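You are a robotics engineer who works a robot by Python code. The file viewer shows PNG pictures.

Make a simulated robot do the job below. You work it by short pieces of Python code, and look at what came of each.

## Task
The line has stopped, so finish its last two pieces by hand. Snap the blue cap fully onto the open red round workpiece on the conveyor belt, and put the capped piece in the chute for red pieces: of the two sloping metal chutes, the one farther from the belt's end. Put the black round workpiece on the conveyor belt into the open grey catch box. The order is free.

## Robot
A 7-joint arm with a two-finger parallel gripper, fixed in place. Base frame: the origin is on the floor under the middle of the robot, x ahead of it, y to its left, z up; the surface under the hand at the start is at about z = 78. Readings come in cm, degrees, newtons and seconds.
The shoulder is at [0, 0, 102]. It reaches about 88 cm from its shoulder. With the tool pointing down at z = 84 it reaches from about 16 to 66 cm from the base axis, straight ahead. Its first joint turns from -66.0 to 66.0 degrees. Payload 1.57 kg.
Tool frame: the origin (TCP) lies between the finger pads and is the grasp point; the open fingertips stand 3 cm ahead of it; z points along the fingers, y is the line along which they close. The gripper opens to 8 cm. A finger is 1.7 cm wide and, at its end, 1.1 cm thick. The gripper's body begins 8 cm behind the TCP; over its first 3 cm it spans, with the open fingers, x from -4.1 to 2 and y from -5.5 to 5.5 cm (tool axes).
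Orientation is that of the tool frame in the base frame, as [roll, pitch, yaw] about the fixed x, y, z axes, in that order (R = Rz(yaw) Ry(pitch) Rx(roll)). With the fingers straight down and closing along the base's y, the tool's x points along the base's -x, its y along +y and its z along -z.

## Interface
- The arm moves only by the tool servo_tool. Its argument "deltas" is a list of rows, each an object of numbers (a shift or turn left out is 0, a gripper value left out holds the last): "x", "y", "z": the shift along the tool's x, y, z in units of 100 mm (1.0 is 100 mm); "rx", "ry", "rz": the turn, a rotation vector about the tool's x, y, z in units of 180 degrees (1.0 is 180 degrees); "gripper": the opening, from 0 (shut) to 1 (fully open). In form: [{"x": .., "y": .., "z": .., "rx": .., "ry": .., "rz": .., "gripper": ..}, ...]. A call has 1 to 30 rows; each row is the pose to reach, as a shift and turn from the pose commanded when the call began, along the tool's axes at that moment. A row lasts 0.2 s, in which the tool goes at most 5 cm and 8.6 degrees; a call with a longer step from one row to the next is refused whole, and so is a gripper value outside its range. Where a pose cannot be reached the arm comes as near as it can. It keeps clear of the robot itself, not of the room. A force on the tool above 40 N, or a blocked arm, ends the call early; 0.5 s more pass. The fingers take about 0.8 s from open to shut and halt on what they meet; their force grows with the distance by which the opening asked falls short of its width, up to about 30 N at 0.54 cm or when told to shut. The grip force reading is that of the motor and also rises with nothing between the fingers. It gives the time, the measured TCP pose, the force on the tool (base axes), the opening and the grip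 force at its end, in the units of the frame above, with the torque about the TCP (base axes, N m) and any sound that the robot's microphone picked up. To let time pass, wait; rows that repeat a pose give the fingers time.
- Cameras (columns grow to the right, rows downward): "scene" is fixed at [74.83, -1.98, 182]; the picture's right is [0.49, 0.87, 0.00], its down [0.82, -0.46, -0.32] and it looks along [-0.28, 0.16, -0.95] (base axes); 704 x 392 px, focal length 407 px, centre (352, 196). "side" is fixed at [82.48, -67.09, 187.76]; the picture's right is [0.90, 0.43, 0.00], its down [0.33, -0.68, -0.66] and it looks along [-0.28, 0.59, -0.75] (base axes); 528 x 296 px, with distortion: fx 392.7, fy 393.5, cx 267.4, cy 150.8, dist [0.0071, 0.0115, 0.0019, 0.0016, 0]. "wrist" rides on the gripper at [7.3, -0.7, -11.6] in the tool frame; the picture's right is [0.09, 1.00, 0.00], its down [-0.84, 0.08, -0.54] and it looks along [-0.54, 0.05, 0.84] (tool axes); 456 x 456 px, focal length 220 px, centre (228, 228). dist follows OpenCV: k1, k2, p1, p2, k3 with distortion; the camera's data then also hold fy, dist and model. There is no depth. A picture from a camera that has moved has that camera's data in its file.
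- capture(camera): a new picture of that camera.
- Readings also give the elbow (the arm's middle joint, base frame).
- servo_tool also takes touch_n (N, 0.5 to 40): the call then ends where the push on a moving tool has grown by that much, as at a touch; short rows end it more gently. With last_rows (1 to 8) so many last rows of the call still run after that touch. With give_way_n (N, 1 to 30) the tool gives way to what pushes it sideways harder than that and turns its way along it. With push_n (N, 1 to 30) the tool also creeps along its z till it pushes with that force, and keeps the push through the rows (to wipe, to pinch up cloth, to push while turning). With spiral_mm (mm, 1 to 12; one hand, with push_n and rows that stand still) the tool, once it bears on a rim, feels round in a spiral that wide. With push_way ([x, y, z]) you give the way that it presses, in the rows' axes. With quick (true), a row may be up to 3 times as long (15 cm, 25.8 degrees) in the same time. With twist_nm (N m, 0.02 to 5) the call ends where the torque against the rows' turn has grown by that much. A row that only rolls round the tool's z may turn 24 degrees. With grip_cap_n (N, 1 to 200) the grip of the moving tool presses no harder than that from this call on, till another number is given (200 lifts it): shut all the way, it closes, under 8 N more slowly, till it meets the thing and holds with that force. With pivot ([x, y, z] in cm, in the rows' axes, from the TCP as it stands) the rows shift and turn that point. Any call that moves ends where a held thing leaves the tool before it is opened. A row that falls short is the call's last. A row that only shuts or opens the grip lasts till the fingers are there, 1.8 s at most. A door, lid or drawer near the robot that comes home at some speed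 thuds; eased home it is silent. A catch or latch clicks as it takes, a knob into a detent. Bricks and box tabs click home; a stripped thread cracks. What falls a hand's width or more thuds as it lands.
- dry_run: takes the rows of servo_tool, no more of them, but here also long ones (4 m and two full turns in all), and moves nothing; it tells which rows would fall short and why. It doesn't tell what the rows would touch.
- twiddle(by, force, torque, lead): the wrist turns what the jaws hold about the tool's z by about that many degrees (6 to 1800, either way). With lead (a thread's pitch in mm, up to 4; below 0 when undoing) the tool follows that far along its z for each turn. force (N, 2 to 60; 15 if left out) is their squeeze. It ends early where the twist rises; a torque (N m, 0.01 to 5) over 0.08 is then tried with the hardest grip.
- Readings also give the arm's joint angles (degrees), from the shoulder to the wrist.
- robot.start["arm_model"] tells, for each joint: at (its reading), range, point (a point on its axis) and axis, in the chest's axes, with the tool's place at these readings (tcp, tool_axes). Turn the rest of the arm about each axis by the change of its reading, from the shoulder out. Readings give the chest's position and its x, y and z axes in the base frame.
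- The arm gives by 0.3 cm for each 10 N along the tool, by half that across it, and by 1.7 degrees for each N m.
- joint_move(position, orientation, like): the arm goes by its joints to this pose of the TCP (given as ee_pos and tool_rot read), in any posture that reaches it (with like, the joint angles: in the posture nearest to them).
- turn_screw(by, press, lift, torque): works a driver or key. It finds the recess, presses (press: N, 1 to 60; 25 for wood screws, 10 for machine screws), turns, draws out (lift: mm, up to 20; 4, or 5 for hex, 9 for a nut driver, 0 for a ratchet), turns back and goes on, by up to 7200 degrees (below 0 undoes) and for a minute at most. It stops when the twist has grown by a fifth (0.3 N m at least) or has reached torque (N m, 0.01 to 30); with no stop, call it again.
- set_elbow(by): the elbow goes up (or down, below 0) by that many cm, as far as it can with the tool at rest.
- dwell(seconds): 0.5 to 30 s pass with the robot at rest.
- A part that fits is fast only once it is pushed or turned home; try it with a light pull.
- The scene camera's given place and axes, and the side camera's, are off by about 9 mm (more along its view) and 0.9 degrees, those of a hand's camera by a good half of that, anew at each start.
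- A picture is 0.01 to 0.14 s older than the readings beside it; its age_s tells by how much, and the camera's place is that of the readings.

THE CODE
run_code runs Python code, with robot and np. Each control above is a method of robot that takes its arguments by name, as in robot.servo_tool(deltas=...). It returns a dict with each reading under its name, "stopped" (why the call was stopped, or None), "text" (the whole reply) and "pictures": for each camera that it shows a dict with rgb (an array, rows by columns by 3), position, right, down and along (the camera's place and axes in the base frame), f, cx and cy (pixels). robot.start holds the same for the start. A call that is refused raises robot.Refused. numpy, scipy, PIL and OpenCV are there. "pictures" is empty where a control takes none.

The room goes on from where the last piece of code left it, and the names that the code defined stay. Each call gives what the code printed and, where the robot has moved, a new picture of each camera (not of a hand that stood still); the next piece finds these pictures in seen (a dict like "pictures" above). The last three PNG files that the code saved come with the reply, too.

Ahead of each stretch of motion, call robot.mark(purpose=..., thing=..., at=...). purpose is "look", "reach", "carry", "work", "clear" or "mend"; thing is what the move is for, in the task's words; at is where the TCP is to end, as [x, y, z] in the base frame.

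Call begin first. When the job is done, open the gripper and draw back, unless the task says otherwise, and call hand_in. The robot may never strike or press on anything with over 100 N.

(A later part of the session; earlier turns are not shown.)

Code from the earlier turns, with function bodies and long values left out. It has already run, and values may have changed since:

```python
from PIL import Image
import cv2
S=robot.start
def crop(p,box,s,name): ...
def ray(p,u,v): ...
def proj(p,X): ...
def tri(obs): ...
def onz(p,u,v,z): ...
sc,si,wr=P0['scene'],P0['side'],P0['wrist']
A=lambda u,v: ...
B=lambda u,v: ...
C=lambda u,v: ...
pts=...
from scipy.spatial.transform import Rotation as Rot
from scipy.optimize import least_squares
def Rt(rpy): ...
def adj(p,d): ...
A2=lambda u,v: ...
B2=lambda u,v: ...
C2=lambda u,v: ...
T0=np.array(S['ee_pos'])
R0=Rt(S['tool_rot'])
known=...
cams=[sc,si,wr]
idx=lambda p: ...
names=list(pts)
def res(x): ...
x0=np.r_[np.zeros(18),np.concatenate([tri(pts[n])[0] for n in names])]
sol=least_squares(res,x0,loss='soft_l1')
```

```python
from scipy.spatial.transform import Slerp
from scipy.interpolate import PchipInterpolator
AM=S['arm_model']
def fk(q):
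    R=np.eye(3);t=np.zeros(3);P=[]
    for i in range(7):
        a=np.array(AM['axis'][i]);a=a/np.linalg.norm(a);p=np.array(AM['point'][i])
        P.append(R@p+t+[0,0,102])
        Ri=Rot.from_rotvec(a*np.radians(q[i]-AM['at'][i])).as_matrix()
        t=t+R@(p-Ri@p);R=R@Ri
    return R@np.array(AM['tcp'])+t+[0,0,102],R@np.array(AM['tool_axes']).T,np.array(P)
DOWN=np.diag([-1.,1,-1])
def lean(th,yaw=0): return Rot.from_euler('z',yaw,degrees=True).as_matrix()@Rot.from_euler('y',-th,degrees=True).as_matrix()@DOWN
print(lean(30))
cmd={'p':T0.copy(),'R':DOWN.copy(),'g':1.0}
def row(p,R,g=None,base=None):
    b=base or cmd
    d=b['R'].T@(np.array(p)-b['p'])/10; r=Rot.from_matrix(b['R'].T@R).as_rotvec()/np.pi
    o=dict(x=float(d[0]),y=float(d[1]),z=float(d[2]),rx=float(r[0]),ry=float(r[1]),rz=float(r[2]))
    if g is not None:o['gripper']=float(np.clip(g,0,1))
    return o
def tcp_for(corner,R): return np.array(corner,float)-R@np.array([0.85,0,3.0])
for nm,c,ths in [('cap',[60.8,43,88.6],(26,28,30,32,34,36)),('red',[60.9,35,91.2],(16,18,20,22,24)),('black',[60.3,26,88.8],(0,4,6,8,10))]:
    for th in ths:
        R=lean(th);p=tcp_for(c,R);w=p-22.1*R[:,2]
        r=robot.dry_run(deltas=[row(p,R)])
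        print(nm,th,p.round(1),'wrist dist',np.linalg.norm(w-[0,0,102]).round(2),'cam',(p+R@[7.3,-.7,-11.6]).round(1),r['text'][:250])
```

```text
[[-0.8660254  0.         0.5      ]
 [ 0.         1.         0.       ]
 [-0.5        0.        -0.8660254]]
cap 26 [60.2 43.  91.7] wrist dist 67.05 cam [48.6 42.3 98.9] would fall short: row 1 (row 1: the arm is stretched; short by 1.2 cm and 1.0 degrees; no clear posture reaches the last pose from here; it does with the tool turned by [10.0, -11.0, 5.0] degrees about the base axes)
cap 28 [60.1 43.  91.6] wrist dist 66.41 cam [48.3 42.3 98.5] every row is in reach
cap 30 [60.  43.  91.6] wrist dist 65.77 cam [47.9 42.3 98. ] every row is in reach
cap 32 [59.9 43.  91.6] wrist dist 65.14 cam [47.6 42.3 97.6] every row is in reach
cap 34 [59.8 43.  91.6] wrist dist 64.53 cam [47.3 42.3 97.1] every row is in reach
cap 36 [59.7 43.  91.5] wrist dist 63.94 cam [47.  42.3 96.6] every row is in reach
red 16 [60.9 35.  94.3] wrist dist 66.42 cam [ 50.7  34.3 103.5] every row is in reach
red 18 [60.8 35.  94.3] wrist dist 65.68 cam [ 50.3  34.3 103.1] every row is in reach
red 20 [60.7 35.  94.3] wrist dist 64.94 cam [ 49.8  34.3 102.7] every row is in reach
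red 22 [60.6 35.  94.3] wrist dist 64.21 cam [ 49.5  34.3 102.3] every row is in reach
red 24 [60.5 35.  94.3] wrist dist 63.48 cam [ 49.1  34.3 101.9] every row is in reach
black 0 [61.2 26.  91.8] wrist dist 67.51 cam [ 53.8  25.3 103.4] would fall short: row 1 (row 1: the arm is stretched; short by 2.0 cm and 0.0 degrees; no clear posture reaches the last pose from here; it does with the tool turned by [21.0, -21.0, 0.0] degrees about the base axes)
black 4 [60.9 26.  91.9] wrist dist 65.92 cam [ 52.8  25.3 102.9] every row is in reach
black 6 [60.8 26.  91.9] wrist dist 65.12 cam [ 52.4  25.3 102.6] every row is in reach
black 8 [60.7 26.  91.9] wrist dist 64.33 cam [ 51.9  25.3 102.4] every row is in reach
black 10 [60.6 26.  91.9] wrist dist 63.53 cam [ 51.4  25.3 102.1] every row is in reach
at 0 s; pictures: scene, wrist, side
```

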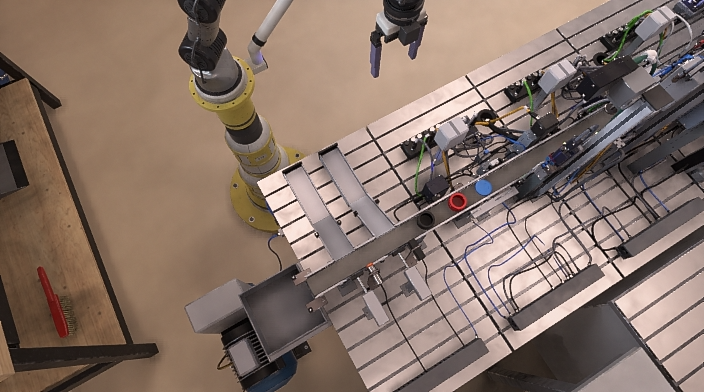

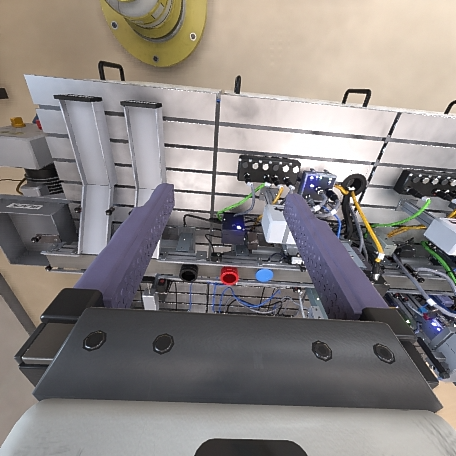

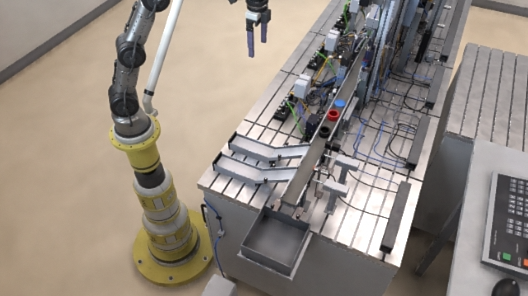

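```python
LOG=[]
def plan(wps,n,ease=True):
    # wps: list of (p,R,g); smooth curve from the commanded pose through them
    Ps=np.array([cmd['p']]+[w[0] for w in wps],float);Rs=Rot.from_matrix([cmd['R']]+[w[1] for w in wps])
    G=np.array([cmd['g']]+[w[2] for w in wps])
    d=np.linalg.norm(np.diff(Ps,axis=0),axis=1)+np.degrees((Rs[:-1].inv()*Rs[1:]).magnitude())*0.1+1e-6
    s=np.r_[0,np.cumsum(d)]/d.sum();s[-1]=1
    t=np.arange(1,n+1)/n
    u=np.clip(3*t**2-2*t**3 if ease else t,0,1)
    P=PchipInterpolator(s,Ps)(u);R=Slerp(s,Rs)(u).as_matrix();g=np.interp(u,s,G)
    return list(zip(P,R,g))
def go(wps,n,ease=True,hold=0,dry=False,**kw):
    tr=plan(wps,n,ease);tr+=[tr[-1]]*hold
    rows=[row(*a) for a in tr]
    d=robot.dry_run(deltas=rows)
    if dry or 'every row is in reach' not in d['text']:
        print('DRY',d['text']);return tr
    r=robot.servo_tool(deltas=rows,**kw)
    if r['stopped'] is None: cmd.update(p=np.array(tr[-1][0]),R=tr[-1][1],g=tr[-1][2])
    else: cmd.update(p=np.array(r['ee_pos']),R=Rt(r['tool_rot']),g=tr[-1][2])
    print(r['text']);print('cmd',cmd['p'].round(2),r['stopped']);LOG.append(r)
    return r
R30=lean(30)
pg=tcp_for([60.8,43,88.6],R30)
pre=pg-7*R30[:,2]
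robot.mark(purpose='reach',thing='blue cap',at=[round(float(v),1) for v in pg])
r1=go([(pre+[-5.5,-1.0,5.5],lean(25),0.78),(pre,R30,0.72)],13,hold=1)
W1=robot.capture(camera='wrist')
print(W1.keys())
```

```text
time_s: 3.0
ee_pos: [56.54, 42.81, 97.53]
tool_rot: [179.9, 29.7, 179.7]
ft_force: [-0.1, -0.5, 1.0]
moment: [0.01, -0.03, -0.01]
gripper_width: 5.73
finger_force: 0.1
joint angles: [-43.3, 59.4, 2.1, 35.9, -22.6, 62.1, 50.6]
elbow: [24.76, 22.87, 117.6]
joints allow a turn about the tool's z of: [120.0, -220.0]
chest position: [-0.08, -0.05, 101.96]
chest axes: [[1.0, 0.0, 0.0], [0.0, 1.0, 0.0], [0.0, 0.0, 1.0]]
cmd [56.54 43.   97.69] None
dict_keys(['stopped', 'text', 'taken', 'pictures'])
at 3 s; pictures: scene, wrist, side
```

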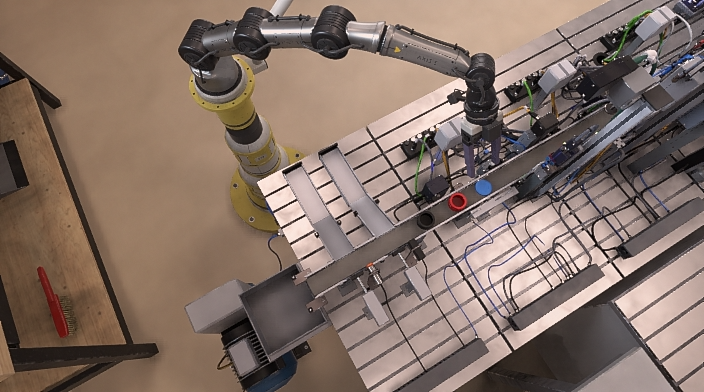

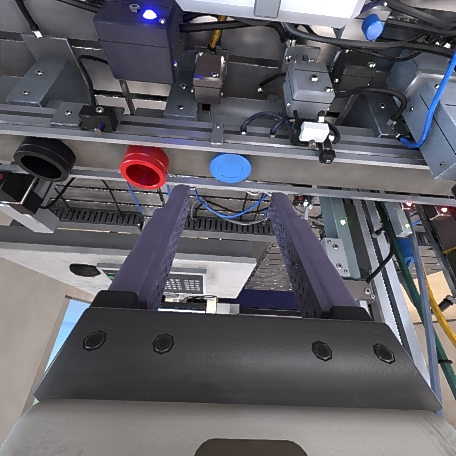

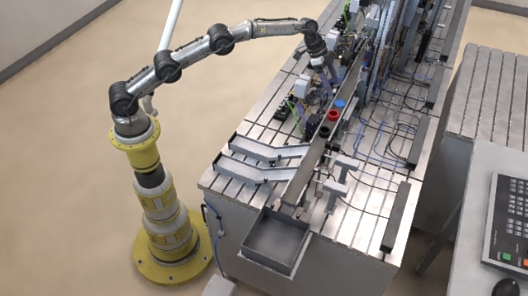

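```python
def avg(cam,n=6):
    ps=[robot.capture(camera=cam)['pictures'][cam] for _ in range(n)]
    p=dict(ps[-1]);p['rgb']=np.mean([q['rgb'].astype(float) for q in ps],0).round().astype(np.uint8);return p
P1={c:avg(c) for c in('wrist','scene','side')}
print({a:b for a,b in P1['wrist'].items() if a!='rgb'})
crop(P1['wrist'],(110,125,310,235),7,'a.png')
crop(P1['scene'],(420,70,530,220),8,'b.png')
crop(P1['side'],(280,30,360,130),11,'c.png')
```

```text
{'position': array([ 44.37,  42.27, 104.09]), 'right': array([-0.0751,  0.9962, -0.0449]), 'down': array([0.4614, 0.0747, 0.8841]), 'along': array([ 0.8841,  0.0458, -0.4652]), 'f': 219.7, 'cx': 228.0, 'cy': 228.0, 'age_s': 0.024}
at 3 s; pictures: a.png, b.png, c.png
```

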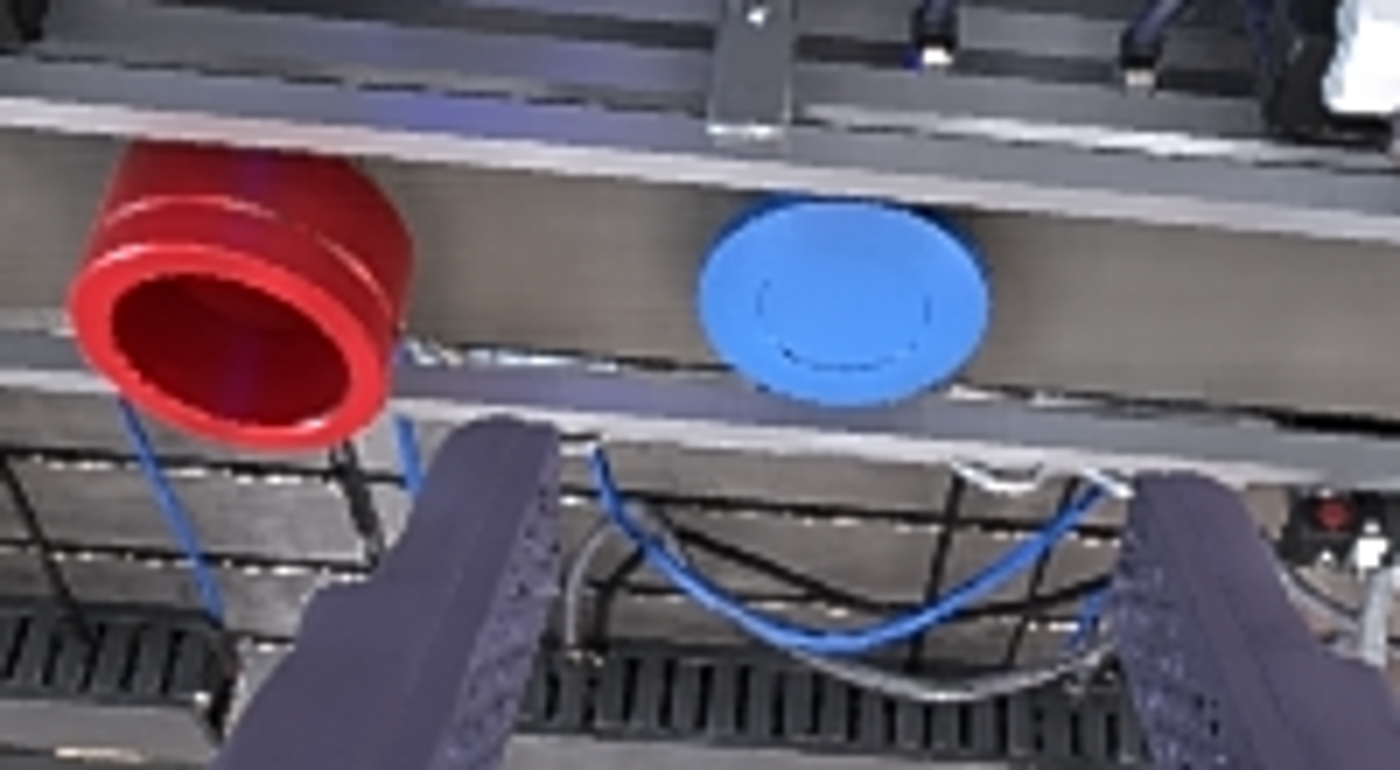

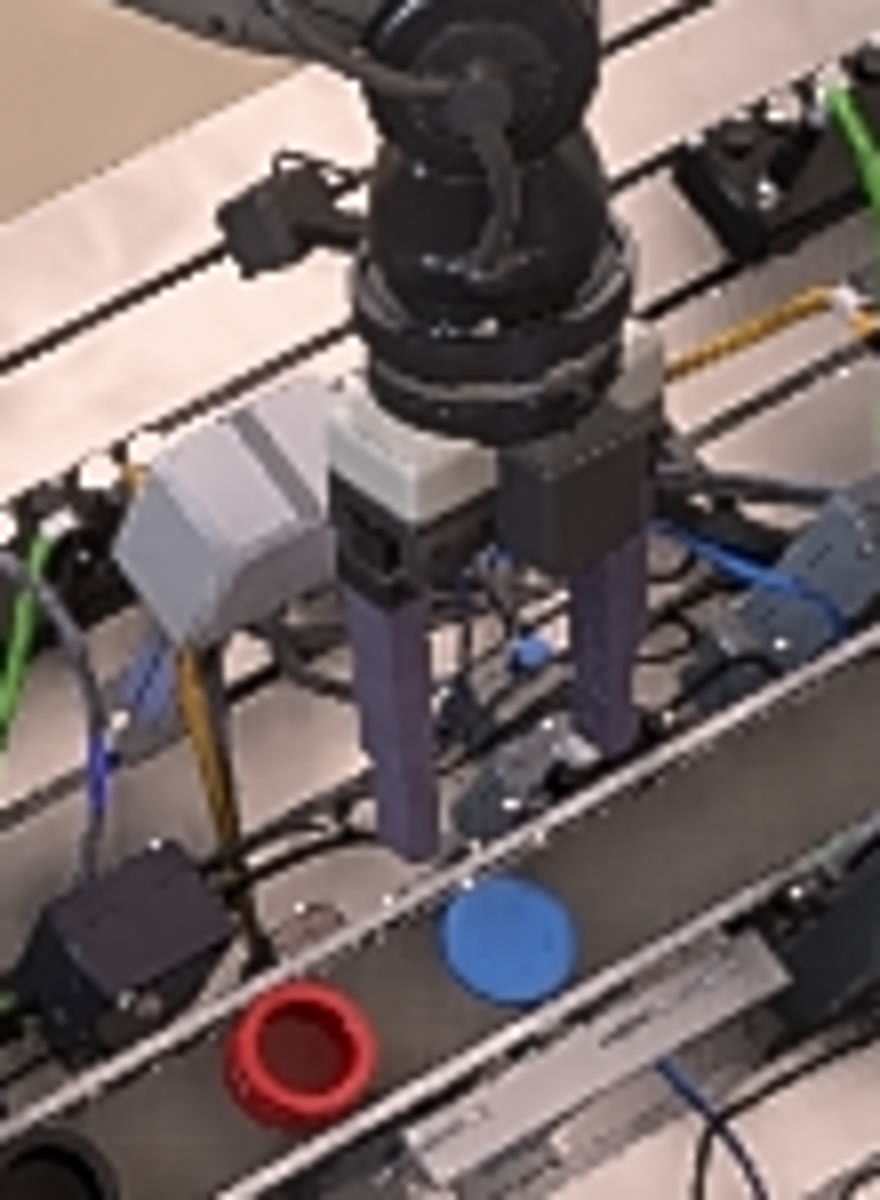

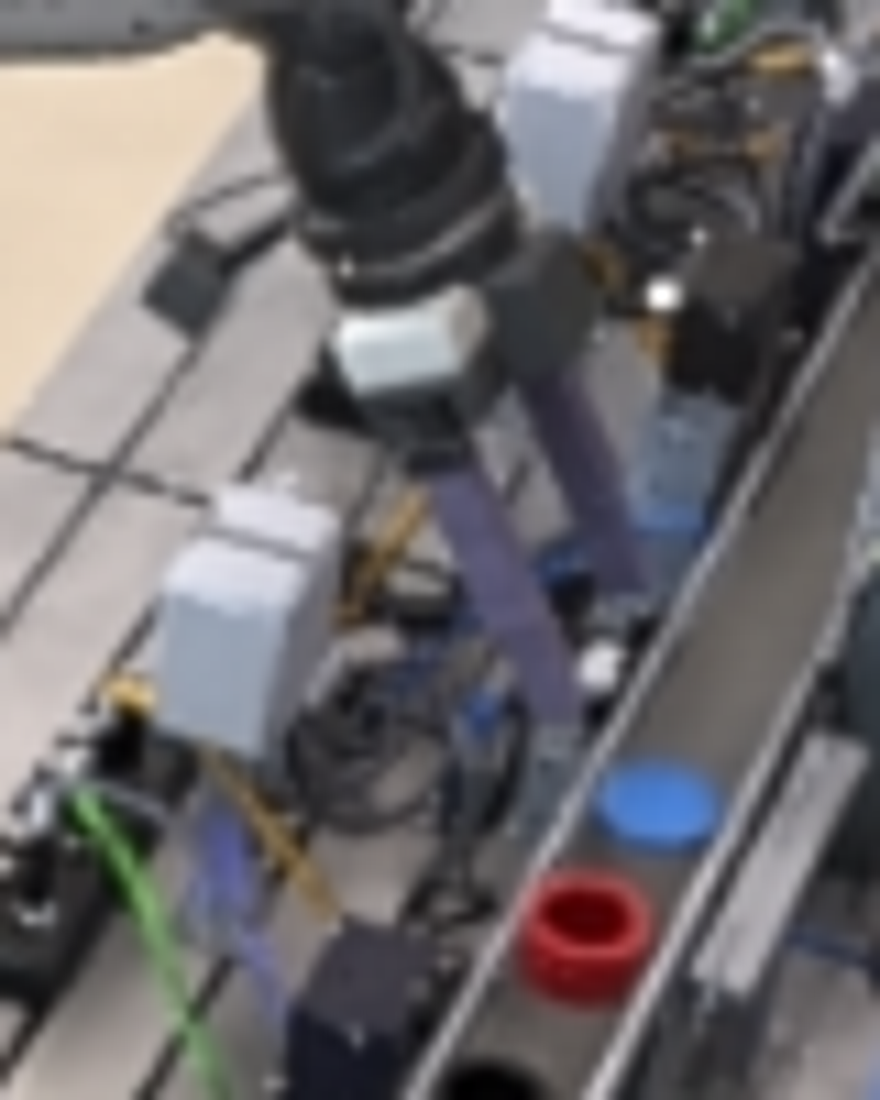

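```python
def cropg(p,box,s,gamma=1.0,lo=0,hi=255):
    a=np.clip((p['rgb'].astype(float)-lo)/(hi-lo),0,1)**gamma*255
    im=Image.fromarray(a.astype(np.uint8)).crop(box)
    return im.resize((im.width*s,im.height*s),Image.BICUBIC)
def grid(ims,cols,name):
    w=max(i.width for i in ims);h=max(i.height for i in ims);rows=-(-len(ims)//cols)
    G=Image.new('RGB',(w*cols,h*rows))
    for k,i in enumerate(ims):G.paste(i,(w*(k%cols),h*(k//cols)))
    G.save(name)
w1=P1['wrist']
grid([cropg(wr,(130,175,190,235),10,1,30,170),cropg(wr,(275,185,335,245),10,1,30,170),cropg(w1,(145,175,205,235),10,1,30,150),cropg(w1,(260,185,320,245),10,1,30,150)],2,'a.png')
cropg(w1,(20,280,456,430),3,0.7,0,150).save('b.png')
grid([cropg(w1,(202,143,258,190),12),cropg(w1,(116,140,172,195),12)],2,'c.png')
T1=np.array(r1['ee_pos']);R1=Rt(r1['tool_rot'])
for p,T,R in((wr,T0,R0),(w1,T1,R1)):
    print((R.T@(p['position']-T)).round(3),[(R.T@p[k]).round(4) for k in('right','down','along')])
```

```text
[  7.479  -0.733 -11.611] [array([9.270e-02, 9.957e-01, 6.000e-04]), array([-0.8358,  0.0781, -0.5436]), array([-0.5412,  0.0498,  0.8394])]
[  7.318  -0.583 -11.728] [array([9.200e-02, 9.958e-01, 9.000e-04]), array([-0.8385,  0.0781, -0.5394]), array([-0.5373,  0.049 ,  0.8421])]
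at 3 s; pictures: a.png, b.png, c.png
```

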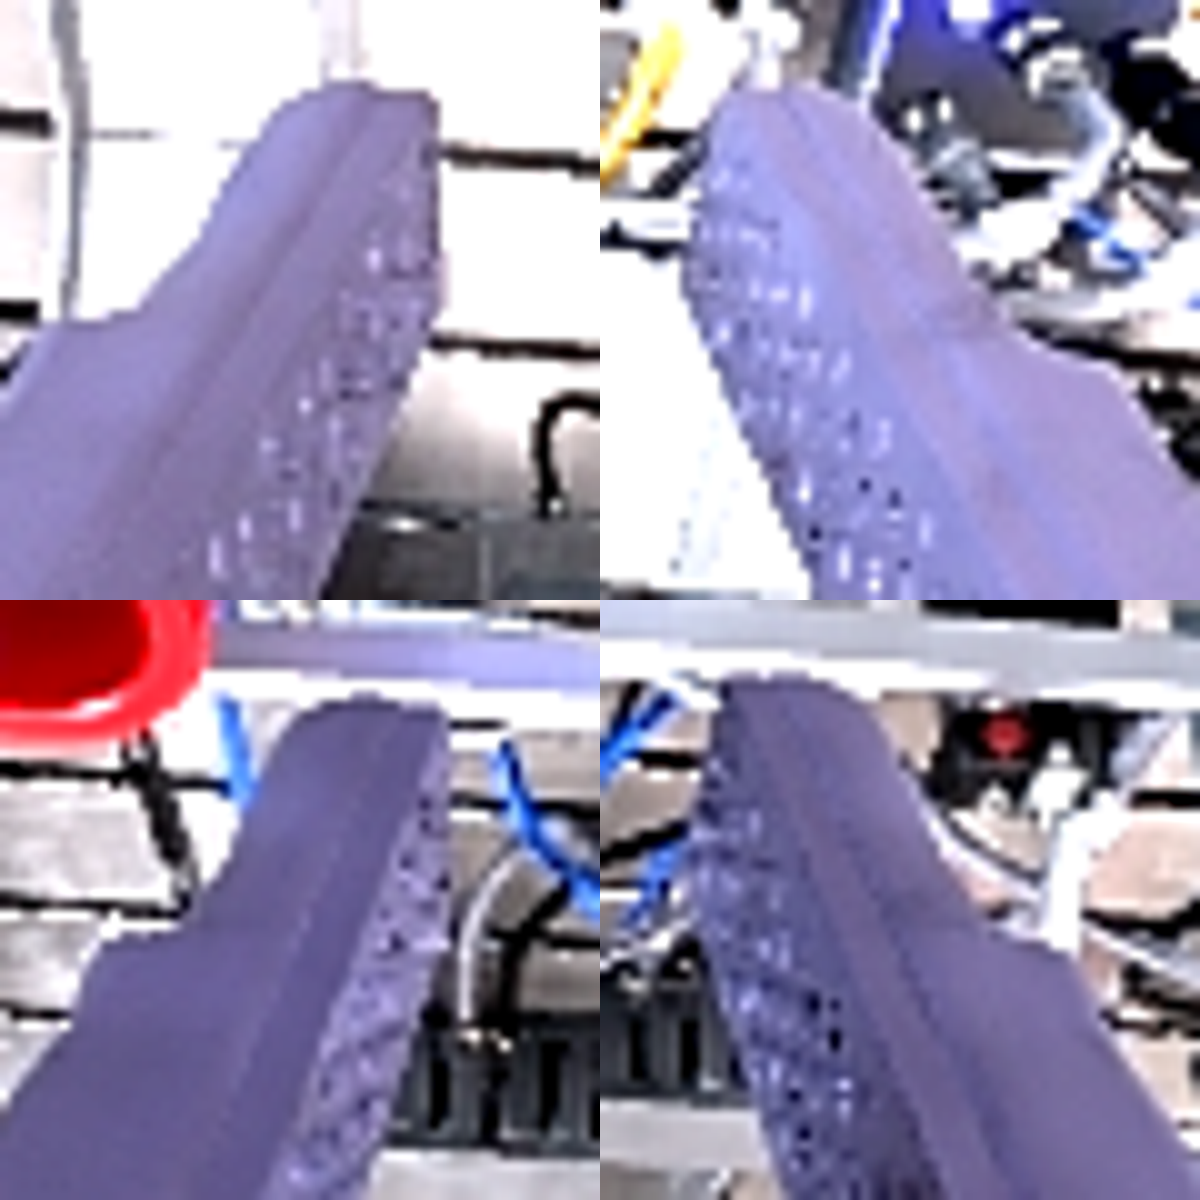

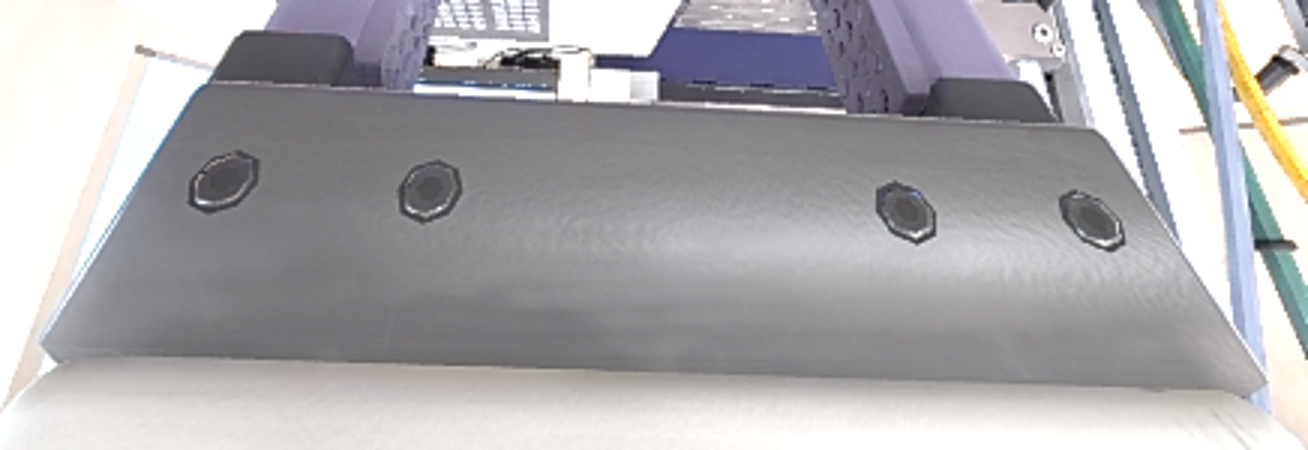

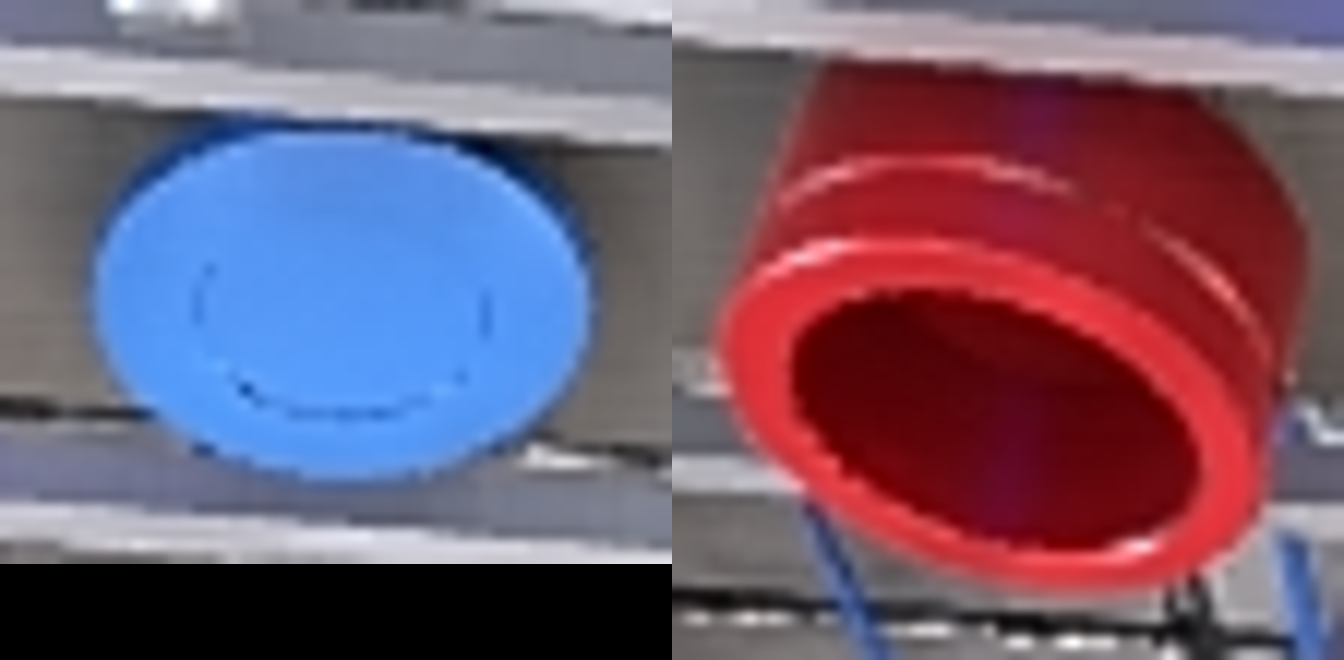

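```python
from scipy.ndimage import map_coordinates
def circ(c,r,n=72,a0=0,a1=360):
    a=np.radians(np.linspace(a0,a1,n,endpoint=(a1-a0)!=360));return np.c_[c[0]+r*np.cos(a),c[1]+r*np.sin(a),np.full(n,c[2])]
def edge_pts(F,uv,cen,sign,w=2.5):
    # strongest gradient along the outline's normal
    out=[];t=np.gradient(uv,axis=0);n=np.c_[t[:,1],-t[:,0]];n/=np.linalg.norm(n,axis=1)[:,None]
    n*=np.sign(np.sum(n*(uv-cen),1))[:,None]
    s=np.arange(-w,w+.01,.1)
    for a,b in zip(uv,n):
        q=a+s[:,None]*b;v=map_coordinates(F,[q[:,1]-.5,q[:,0]-.5],order=3)
        g=np.gradient(v)*sign;k=np.argmax(g);out.append(a+s[k]*b)
    return np.array(out)
def ell(pts_,n=72):
    (cx,cy),(a,b),an=cv2.fitEllipse(np.array(pts_,np.float32));t=np.linspace(0,2*np.pi,n,endpoint=False);an=np.radians(an)
    return np.c_[cx+a/2*np.cos(t)*np.cos(an)-b/2*np.sin(t)*np.sin(an),cy+a/2*np.cos(t)*np.sin(an)+b/2*np.sin(t)*np.cos(an)],np.array([cx,cy])
def refine(F,init,sign,w=1.5):
    e,c=ell(init);q=edge_pts(F,e,c,sign,w);e,c=ell(q);return edge_pts(F,e,c,sign,1.0)
f=lambda p:p['rgb'].astype(float)
Fb=lambda p:f(p)[...,2]-0.7*f(p)[...,0]
Fr=lambda p:f(p)[...,0]
Fro=lambda p:f(p)[...,0]-0.8*f(p)[...,1]
cv=lambda L,o,s:np.array(L)/s+o
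E={}
E['cap',1]=refine(Fb(w1),cv([(95,300),(160,185),(330,128),(510,185),(592,320),(510,440),(340,483),(170,430)],(202,143),12),-1)
E['redi',1]=refine(Fr(w1),cv([(790,365),(830,305),(930,287),(1080,330),(1200,460),(1150,535),(1050,547),(880,485)],(116-56,140),12),1)
E['redo',1]=refine(Fro(w1),cv([(718,350),(780,262),(900,235),(1100,285),(1262,460),(1200,570),(1080,592),(850,520)],(116-56,140),12),-1)
E['cap',0]=refine(Fb(wr),cv([(940,285),(975,228),(1045,210),(1115,230),(1138,275),(1100,335),(1030,353),(965,332)],(170,250),11),-1)
E['redi',0]=refine(Fr(wr),cv([(582,312),(605,275),(655,263),(705,278),(727,313),(705,350),(655,363),(602,348)],(170,250),11),1)
s1,d1=P1['scene'],P1['side']
E['cap','s']=refine(Fb(s1),cv([(843,265),(870,200),(940,172),(1015,200),(1045,270),(1015,340),(945,365),(872,335)],(405,165),12),-1)
E['redi','s']=refine(Fr(s1),cv([(562,430),(585,378),(637,357),(690,380),(713,432),(690,487),(638,508),(585,485)],(405,165),12),1)
# hand camera in the tool frame
ax=np.array([[0.0924,0.9957,0.0007],[-0.8371,0.0781,-0.5415],[-0.5393,0.0494,0.8407]]);U,_,Vt=np.linalg.svd(ax);ax=U@Vt
WT=dict(position=np.array([7.34,-0.70,-11.63]),right=ax[0],down=ax[1],along=ax[2],f=219.7,cx=228.,cy=228.)
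def tool_from_cam(p):
    M=np.array([p['right'],p['down'],p['along']]).T@ax;U,_,Vt=np.linalg.svd(M);R=U@Vt
    return p['position']-R@WT['position'],R
def wcam(T,R,d):
    c=adj(WT,d);c['position']=T+R@c['position']
    for k in('right','down','along'):c[k]=R@c[k]
    return c
for p,r in((wr,S),(w1,r1)):
    T,R=tool_from_cam(p);Tq,Rq,_=fk(r['joint angles']);print(T.round(2),Rot.from_matrix(R).as_euler('xyz',degrees=True).round(2),'read',r['ee_pos'],r['tool_rot'],'fk',Tq.round(2),Rot.from_matrix(Rq).as_euler('xyz',degrees=True).round(2))
def backz(p,uv,z):
    d=p['along']+((uv[:,0]-p['cx'])/p['f'])[:,None]*p['right']+((uv[:,1]-p['cy'])/p['f'])[:,None]*p['down']
    t=(z-p['position'][2])/d[:,2];return p['position']+t[:,None]*d,t
def cres(p,uv,c,r):
    X,t=backz(p,uv,c[2]);return (np.linalg.norm(X[:,:2]-c[:2],axis=1)-r)*p['f']/t
poses=[(T0,DOWN),(pre,R30)]
sym=[((20+224/3,280+181/3),(20+1092/3,280+220/3)),((20+430/3,280+190/3),(20+906/3,280+212/3)),((20+205/3,280+84/3),(20+1097/3,280+129/3)),((20+40/3,280+343/3),(20+1267/3,280+383/3))]
fing=[(8.0,[(173.9,184.5),(287.0,194.2)],[(174.5,204.5),(283.2,212.5)],[(134.7,207.3),(327,223)]),(5.75,[(189.6,186.0),(272.2,192.7)],[(189.6,206.5),(268.8,211.5)],[(155.3,209.2),(307,220.5)])]
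def res2(x,show=False):
    d=x[:6];c=adj(WT,d);r=[d[:3]/0.3,d[3:]/0.3]
    for k,(l,rr) in enumerate(sym):
        X=x[6+3*k:9+3*k];r+=[(proj(c,X*[1,-1,1])-l)/0.6,(proj(c,X)-rr)/0.6,[(X[0]-2)/0.3]]
    hw,zt,dy=x[18:21];sh=x[21:24]
    r+=[[(hw-0.8)/0.07,(zt-2.95)/0.07,dy/0.04]]
    for w,n_,f_,s_ in fing:
        for i,sg in enumerate((-1,1)):
            r+=[(proj(c,[hw,sg*(w/2+dy),zt])-n_[i])/0.4,(proj(c,[-hw,sg*(w/2+dy),zt])-f_[i])/[0.4,1.2],(proj(c,[sh[0],sg*(w/2+sh[1]),sh[2]])-s_[i])/0.6]
    cap,red=x[24:28],x[28:33];cs={}
    for i,(T,R) in enumerate(poses):
        e=x[33+6*i:39+6*i];r+=[e[:3]/0.07,e[3:]/0.15];cs[i]=wcam(T+e[:3],Rot.from_rotvec(np.radians(e[3:])).as_matrix()@R,d)
    for (n,i),uv in E.items():
        if i not in cs: continue
        q=cres(cs[i],uv,*{'cap':(cap[:3],cap[3]),'redi':(red[:3],red[3]),'redo':(red[:3],red[4])}[n]);r.append(q/0.8)
        if show:print(n,i,q.mean().round(2),q.std().round(2))
    return np.concatenate(r)
x0=np.r_[np.zeros(6),[2,3,-8]*4,0.8,2.95,0,0.85,1.7,0,60.9,43,89.3,2,60.9,35,90.9,1.5,2,np.zeros(12)]
s2=least_squares(res2,x0,loss='soft_l1');x=s2.x;res2(x,True)
sd=np.sqrt(np.diag(np.linalg.inv(s2.jac.T@s2.jac)))
np.set_printoptions(suppress=True,linewidth=160)
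print('cam',x[:6].round(2),sd[:6].round(2));print(x[6:24].round(2));print('cap',x[24:28].round(2),sd[24:28].round(2),'red',x[28:33].round(2));print(x[33:].round(2));print(s2.fun[:55].round(1))
```

```text
[ 32.45  32.26 113.88] [1.7988e+02 1.4000e-01 1.7992e+02] read [32.56, 32.29, 113.88] [179.9, 0.0, 179.9] fk [ 32.54  32.31 113.76] [-1.7993e+02 -7.0000e-02 -1.7999e+02]
[56.5  42.92 97.6 ] [179.91  29.56 179.68] read [56.54, 42.81, 97.53] [179.9, 29.7, 179.7] fk [56.54 42.97 97.59] [179.92  29.61 179.73]
cap 1 -0.02 0.21
redi 1 0.09 0.23
redo 1 -0.02 0.41
cap 0 0.04 0.21
redi 0 -0.23 0.15
cam [-0.43 -0.12 -0.09 -0.22 -0.03  0.24] [0.08 0.04 0.19 0.08 0.2  0.14]
[ 1.92  3.35 -8.96  1.92  1.84 -8.95  1.92  3.92 -8.13  1.9   3.94 -9.98  0.77  2.95  0.08  0.96  1.35 -1.1 ]
cap [60.93 43.05 89.59  2.  ] [0.36 0.09 0.32 0.04] red [60.91 35.1  91.23  1.47  1.99]
[ 0.01  0.02  0.02 -0.02 -0.08  0.11 -0.01 -0.02 -0.02  0.12  0.12 -0.05]
[-1.4 -0.4 -0.3 -0.7 -0.1  0.8  0.  -0.2  0.   0.2 -0.3  0.   0.1  0.  -0.1 -0.3  0.1 -0.6  0.   0.6 -0.3  0.  -0.2  0.   0.2 -0.3 -0.4 -0.   2.1 -0.8  0.5
  0.1 -0.1 -0.3  0.5  1.3 -0.4 -1.1  0.2 -0.4 -1.3  0.1  0.   0.4 -0.8  0.4 -0.  -0.   0.2 -1.6  0.1  0.6  0.4  0.1  0.3]
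at 3 s; pictures: none, as the robot has not moved
```

```python
from PIL import ImageDraw
dW=x[:6].copy();capc=x[24:27].copy();redc=x[28:31].copy()
def posecam(i,x=x):
    T,R=poses[i];e=x[33+6*i:39+6*i];return wcam(T+e[:3],Rot.from_rotvec(np.radians(e[3:])).as_matrix()@R,x[:6])
c0,c1=posecam(0),posecam(1)
def over(p,c,box,s,curves,**k):
    im=cropg(p,box,s,**k);D=ImageDraw.Draw(im)
    for X,col in curves:
        for u,v in (proj(c,np.atleast_2d(X))-box[:2])*s: D.ellipse([u-1.2,v-1.2,u+1.2,v+1.2],fill=col)
    return im
im1=over(w1,c1,(202,143,258,190),12,[(circ(capc,2),'yellow'),(circ(capc-[0,0,.3],2,30,90,270),'lime'),(circ(capc-[0,0,.8],1.45,30,90,270),'red')])
im2=over(w1,c1,(116,140,172,195),12,[(circ(redc,2),'yellow'),(circ(redc-[0,0,2.5],2,30,70,270),'lime')])
grid([im1,im2],2,'a.png')
cropg(w1,(0,100,456,230),3).save('b.png')
print(f(w1)[138:196,190].astype(int).tolist())
print(f(wr)[258:292,246].astype(int).tolist())
```

```text
[[91, 93, 106], [56, 58, 79], [126, 128, 161], [114, 116, 156], [113, 115, 157], [116, 118, 159], [114, 115, 153], [136, 136, 165], [209, 207, 224], [198, 195, 205], [203, 199, 206], [172, 167, 172], [102, 96, 97], [108, 102, 100], [114, 107, 105], [115, 108, 105], [118, 112, 109], [119, 112, 109], [123, 115, 113], [122, 115, 112], [120, 113, 110], [120, 112, 109], [119, 111, 107], [120, 111, 108], [119, 111, 107], [121, 112, 108], [121, 112, 108], [120, 111, 107], [123, 113, 109], [123, 114, 109], [122, 112, 108], [120, 110, 105], [118, 110, 105], [114, 106, 101], [110, 101, 97], [113, 105, 102], [111, 107, 106], [50, 52, 59], [178, 184, 198], [124, 128, 144], [116, 116, 138], [116, 114, 143], [119, 118, 150], [117, 116, 150], [112, 111, 142], [138, 137, 159], [216, 214, 228], [208, 206, 216], [163, 161, 171], [44, 43, 54], [139,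 138, 149], [183, 180, 193], [102, 98, 111], [108, 103, 115], [119, 113, 123], [130, 125, 134], [64, 60, 70], [59, 58, 69]]
[[111, 112, 120], [59, 61, 68], [101, 103, 110], [115, 116, 124], [120, 120, 128], [100, 100, 108], [121, 121, 128], [118, 117, 124], [194, 190, 196], [169, 162, 165], [127, 118, 116], [130, 120, 117], [129, 120, 116], [125, 116, 112], [124, 116, 111], [122, 113, 109], [125, 116, 112], [122, 113, 108], [119, 111, 106], [121, 113, 110], [119, 113, 111], [30, 28, 29], [112, 111, 118], [109, 110, 119], [149, 150, 159], [190, 189, 197], [158, 155, 160], [138, 134, 136], [195, 189, 190], [141, 133, 133], [138, 129, 129], [135, 126, 127], [129, 121, 121], [135, 127, 126]]
at 3 s; pictures: a.png, b.png
```

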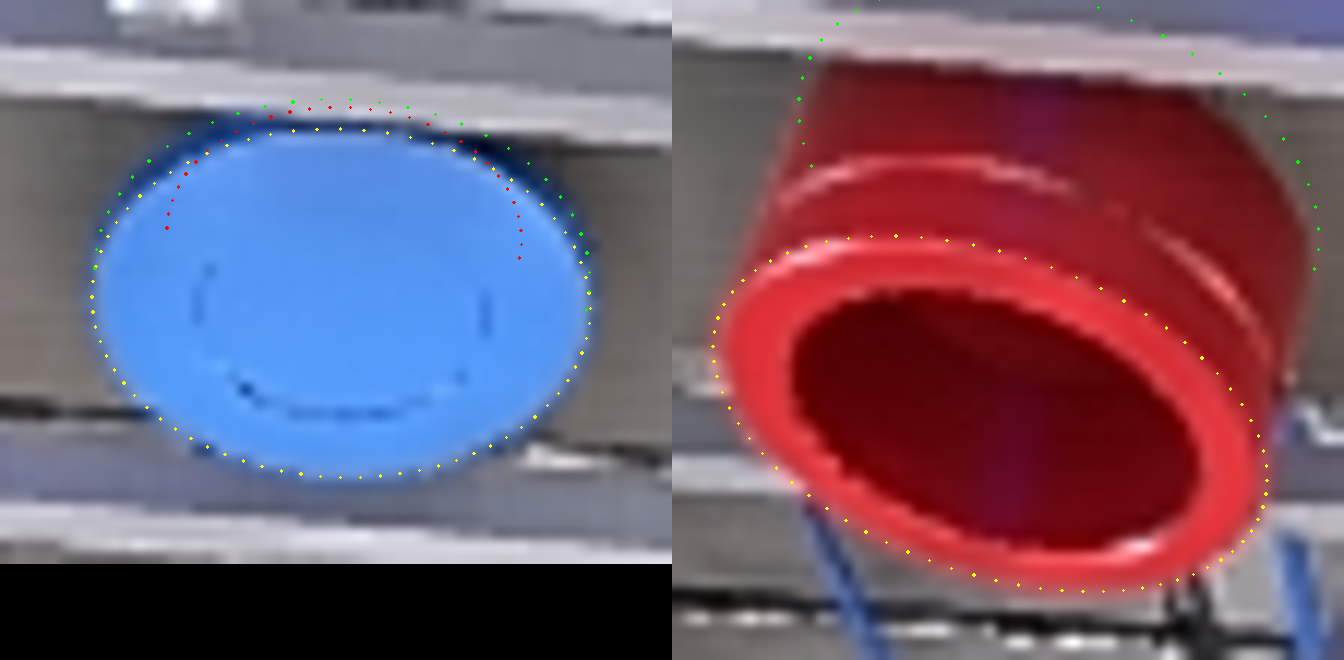

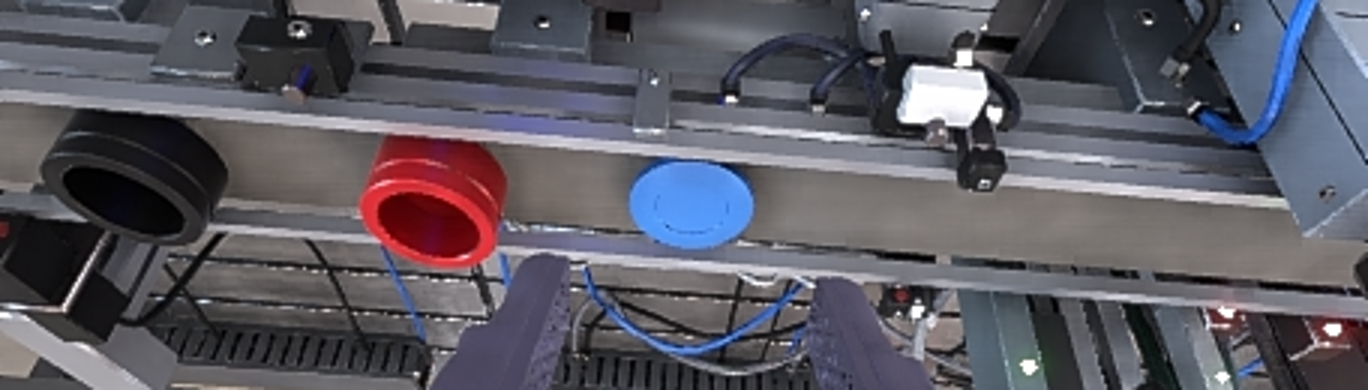

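```python
for z in (89.4,89.6,89.8,90.0):
    print(z,[backz(c1,np.array([[190.5,v]]),z)[0][0,0].round(2) for v in(145.8,149.7,183.8,186.7)])
pg=tcp_for([60.62,43.08,89.0],R30)
p2=pg-1.1*R30[:,2]
robot.mark(purpose='reach',thing='blue cap',at=[round(float(v),1) for v in pg])
r2=go([(p2,R30,0.65)],6,hold=1)
P2={c:avg(c) for c in('wrist','scene','side')};w2=P2['wrist']
T,R=tool_from_cam(w2);print(T.round(2),Rot.from_matrix(R).as_euler('xyz',degrees=True).round(2),fk(r2['joint angles'])[0].round(2))
c2=wcam(T,R,dW)
over(w2,c2,(70,150,310,270),6,[(circ(capc,2),'yellow'),(circ(redc,2),'yellow'),(circ(redc,1.47),'yellow')]).save('a.png')
crop(P2['scene'],(420,100,530,220),8,'b.png')
crop(P2['side'],(280,40,370,130),11,'c.png')
```

```text
89.4 [np.float64(58.62), np.float64(59.06), np.float64(63.87), np.float64(64.38)]
89.6 [np.float64(58.43), np.float64(58.87), np.float64(63.62), np.float64(64.12)]
89.8 [np.float64(58.24), np.float64(58.68), np.float64(63.36), np.float64(63.85)]
90.0 [np.float64(58.06), np.float64(58.48), np.float64(63.1), np.float64(63.59)]
time_s: 4.5
ee_pos: [59.34, 43.02, 92.96]
tool_rot: [-179.8, 30.0, 179.9]
ft_force: [-0.9, 0.4, 0.1]
moment: [0.0, 0.01, -0.03]
gripper_width: 5.15
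finger_force: 0.1
joint angles: [-41.8, 69.3, -0.3, 27.4, -22.4, 62.4, 48.7]
elbow: [26.61, 23.83, 112.52]
joints allow a turn about the tool's z of: [120.0, -220.0]
chest position: [-0.08, -0.05, 101.96]
chest axes: [[1.0, 0.0, 0.0], [0.0, 1.0, 0.0], [0.0, 0.0, 1.0]]
cmd [59.31 43.08 92.98] None
[59.22 42.93 92.94] [-179.8    30.01  179.71] [59.32 43.03 92.95]
at 5 s; pictures: scene, wrist, side, a.png, b.png, c.png
```

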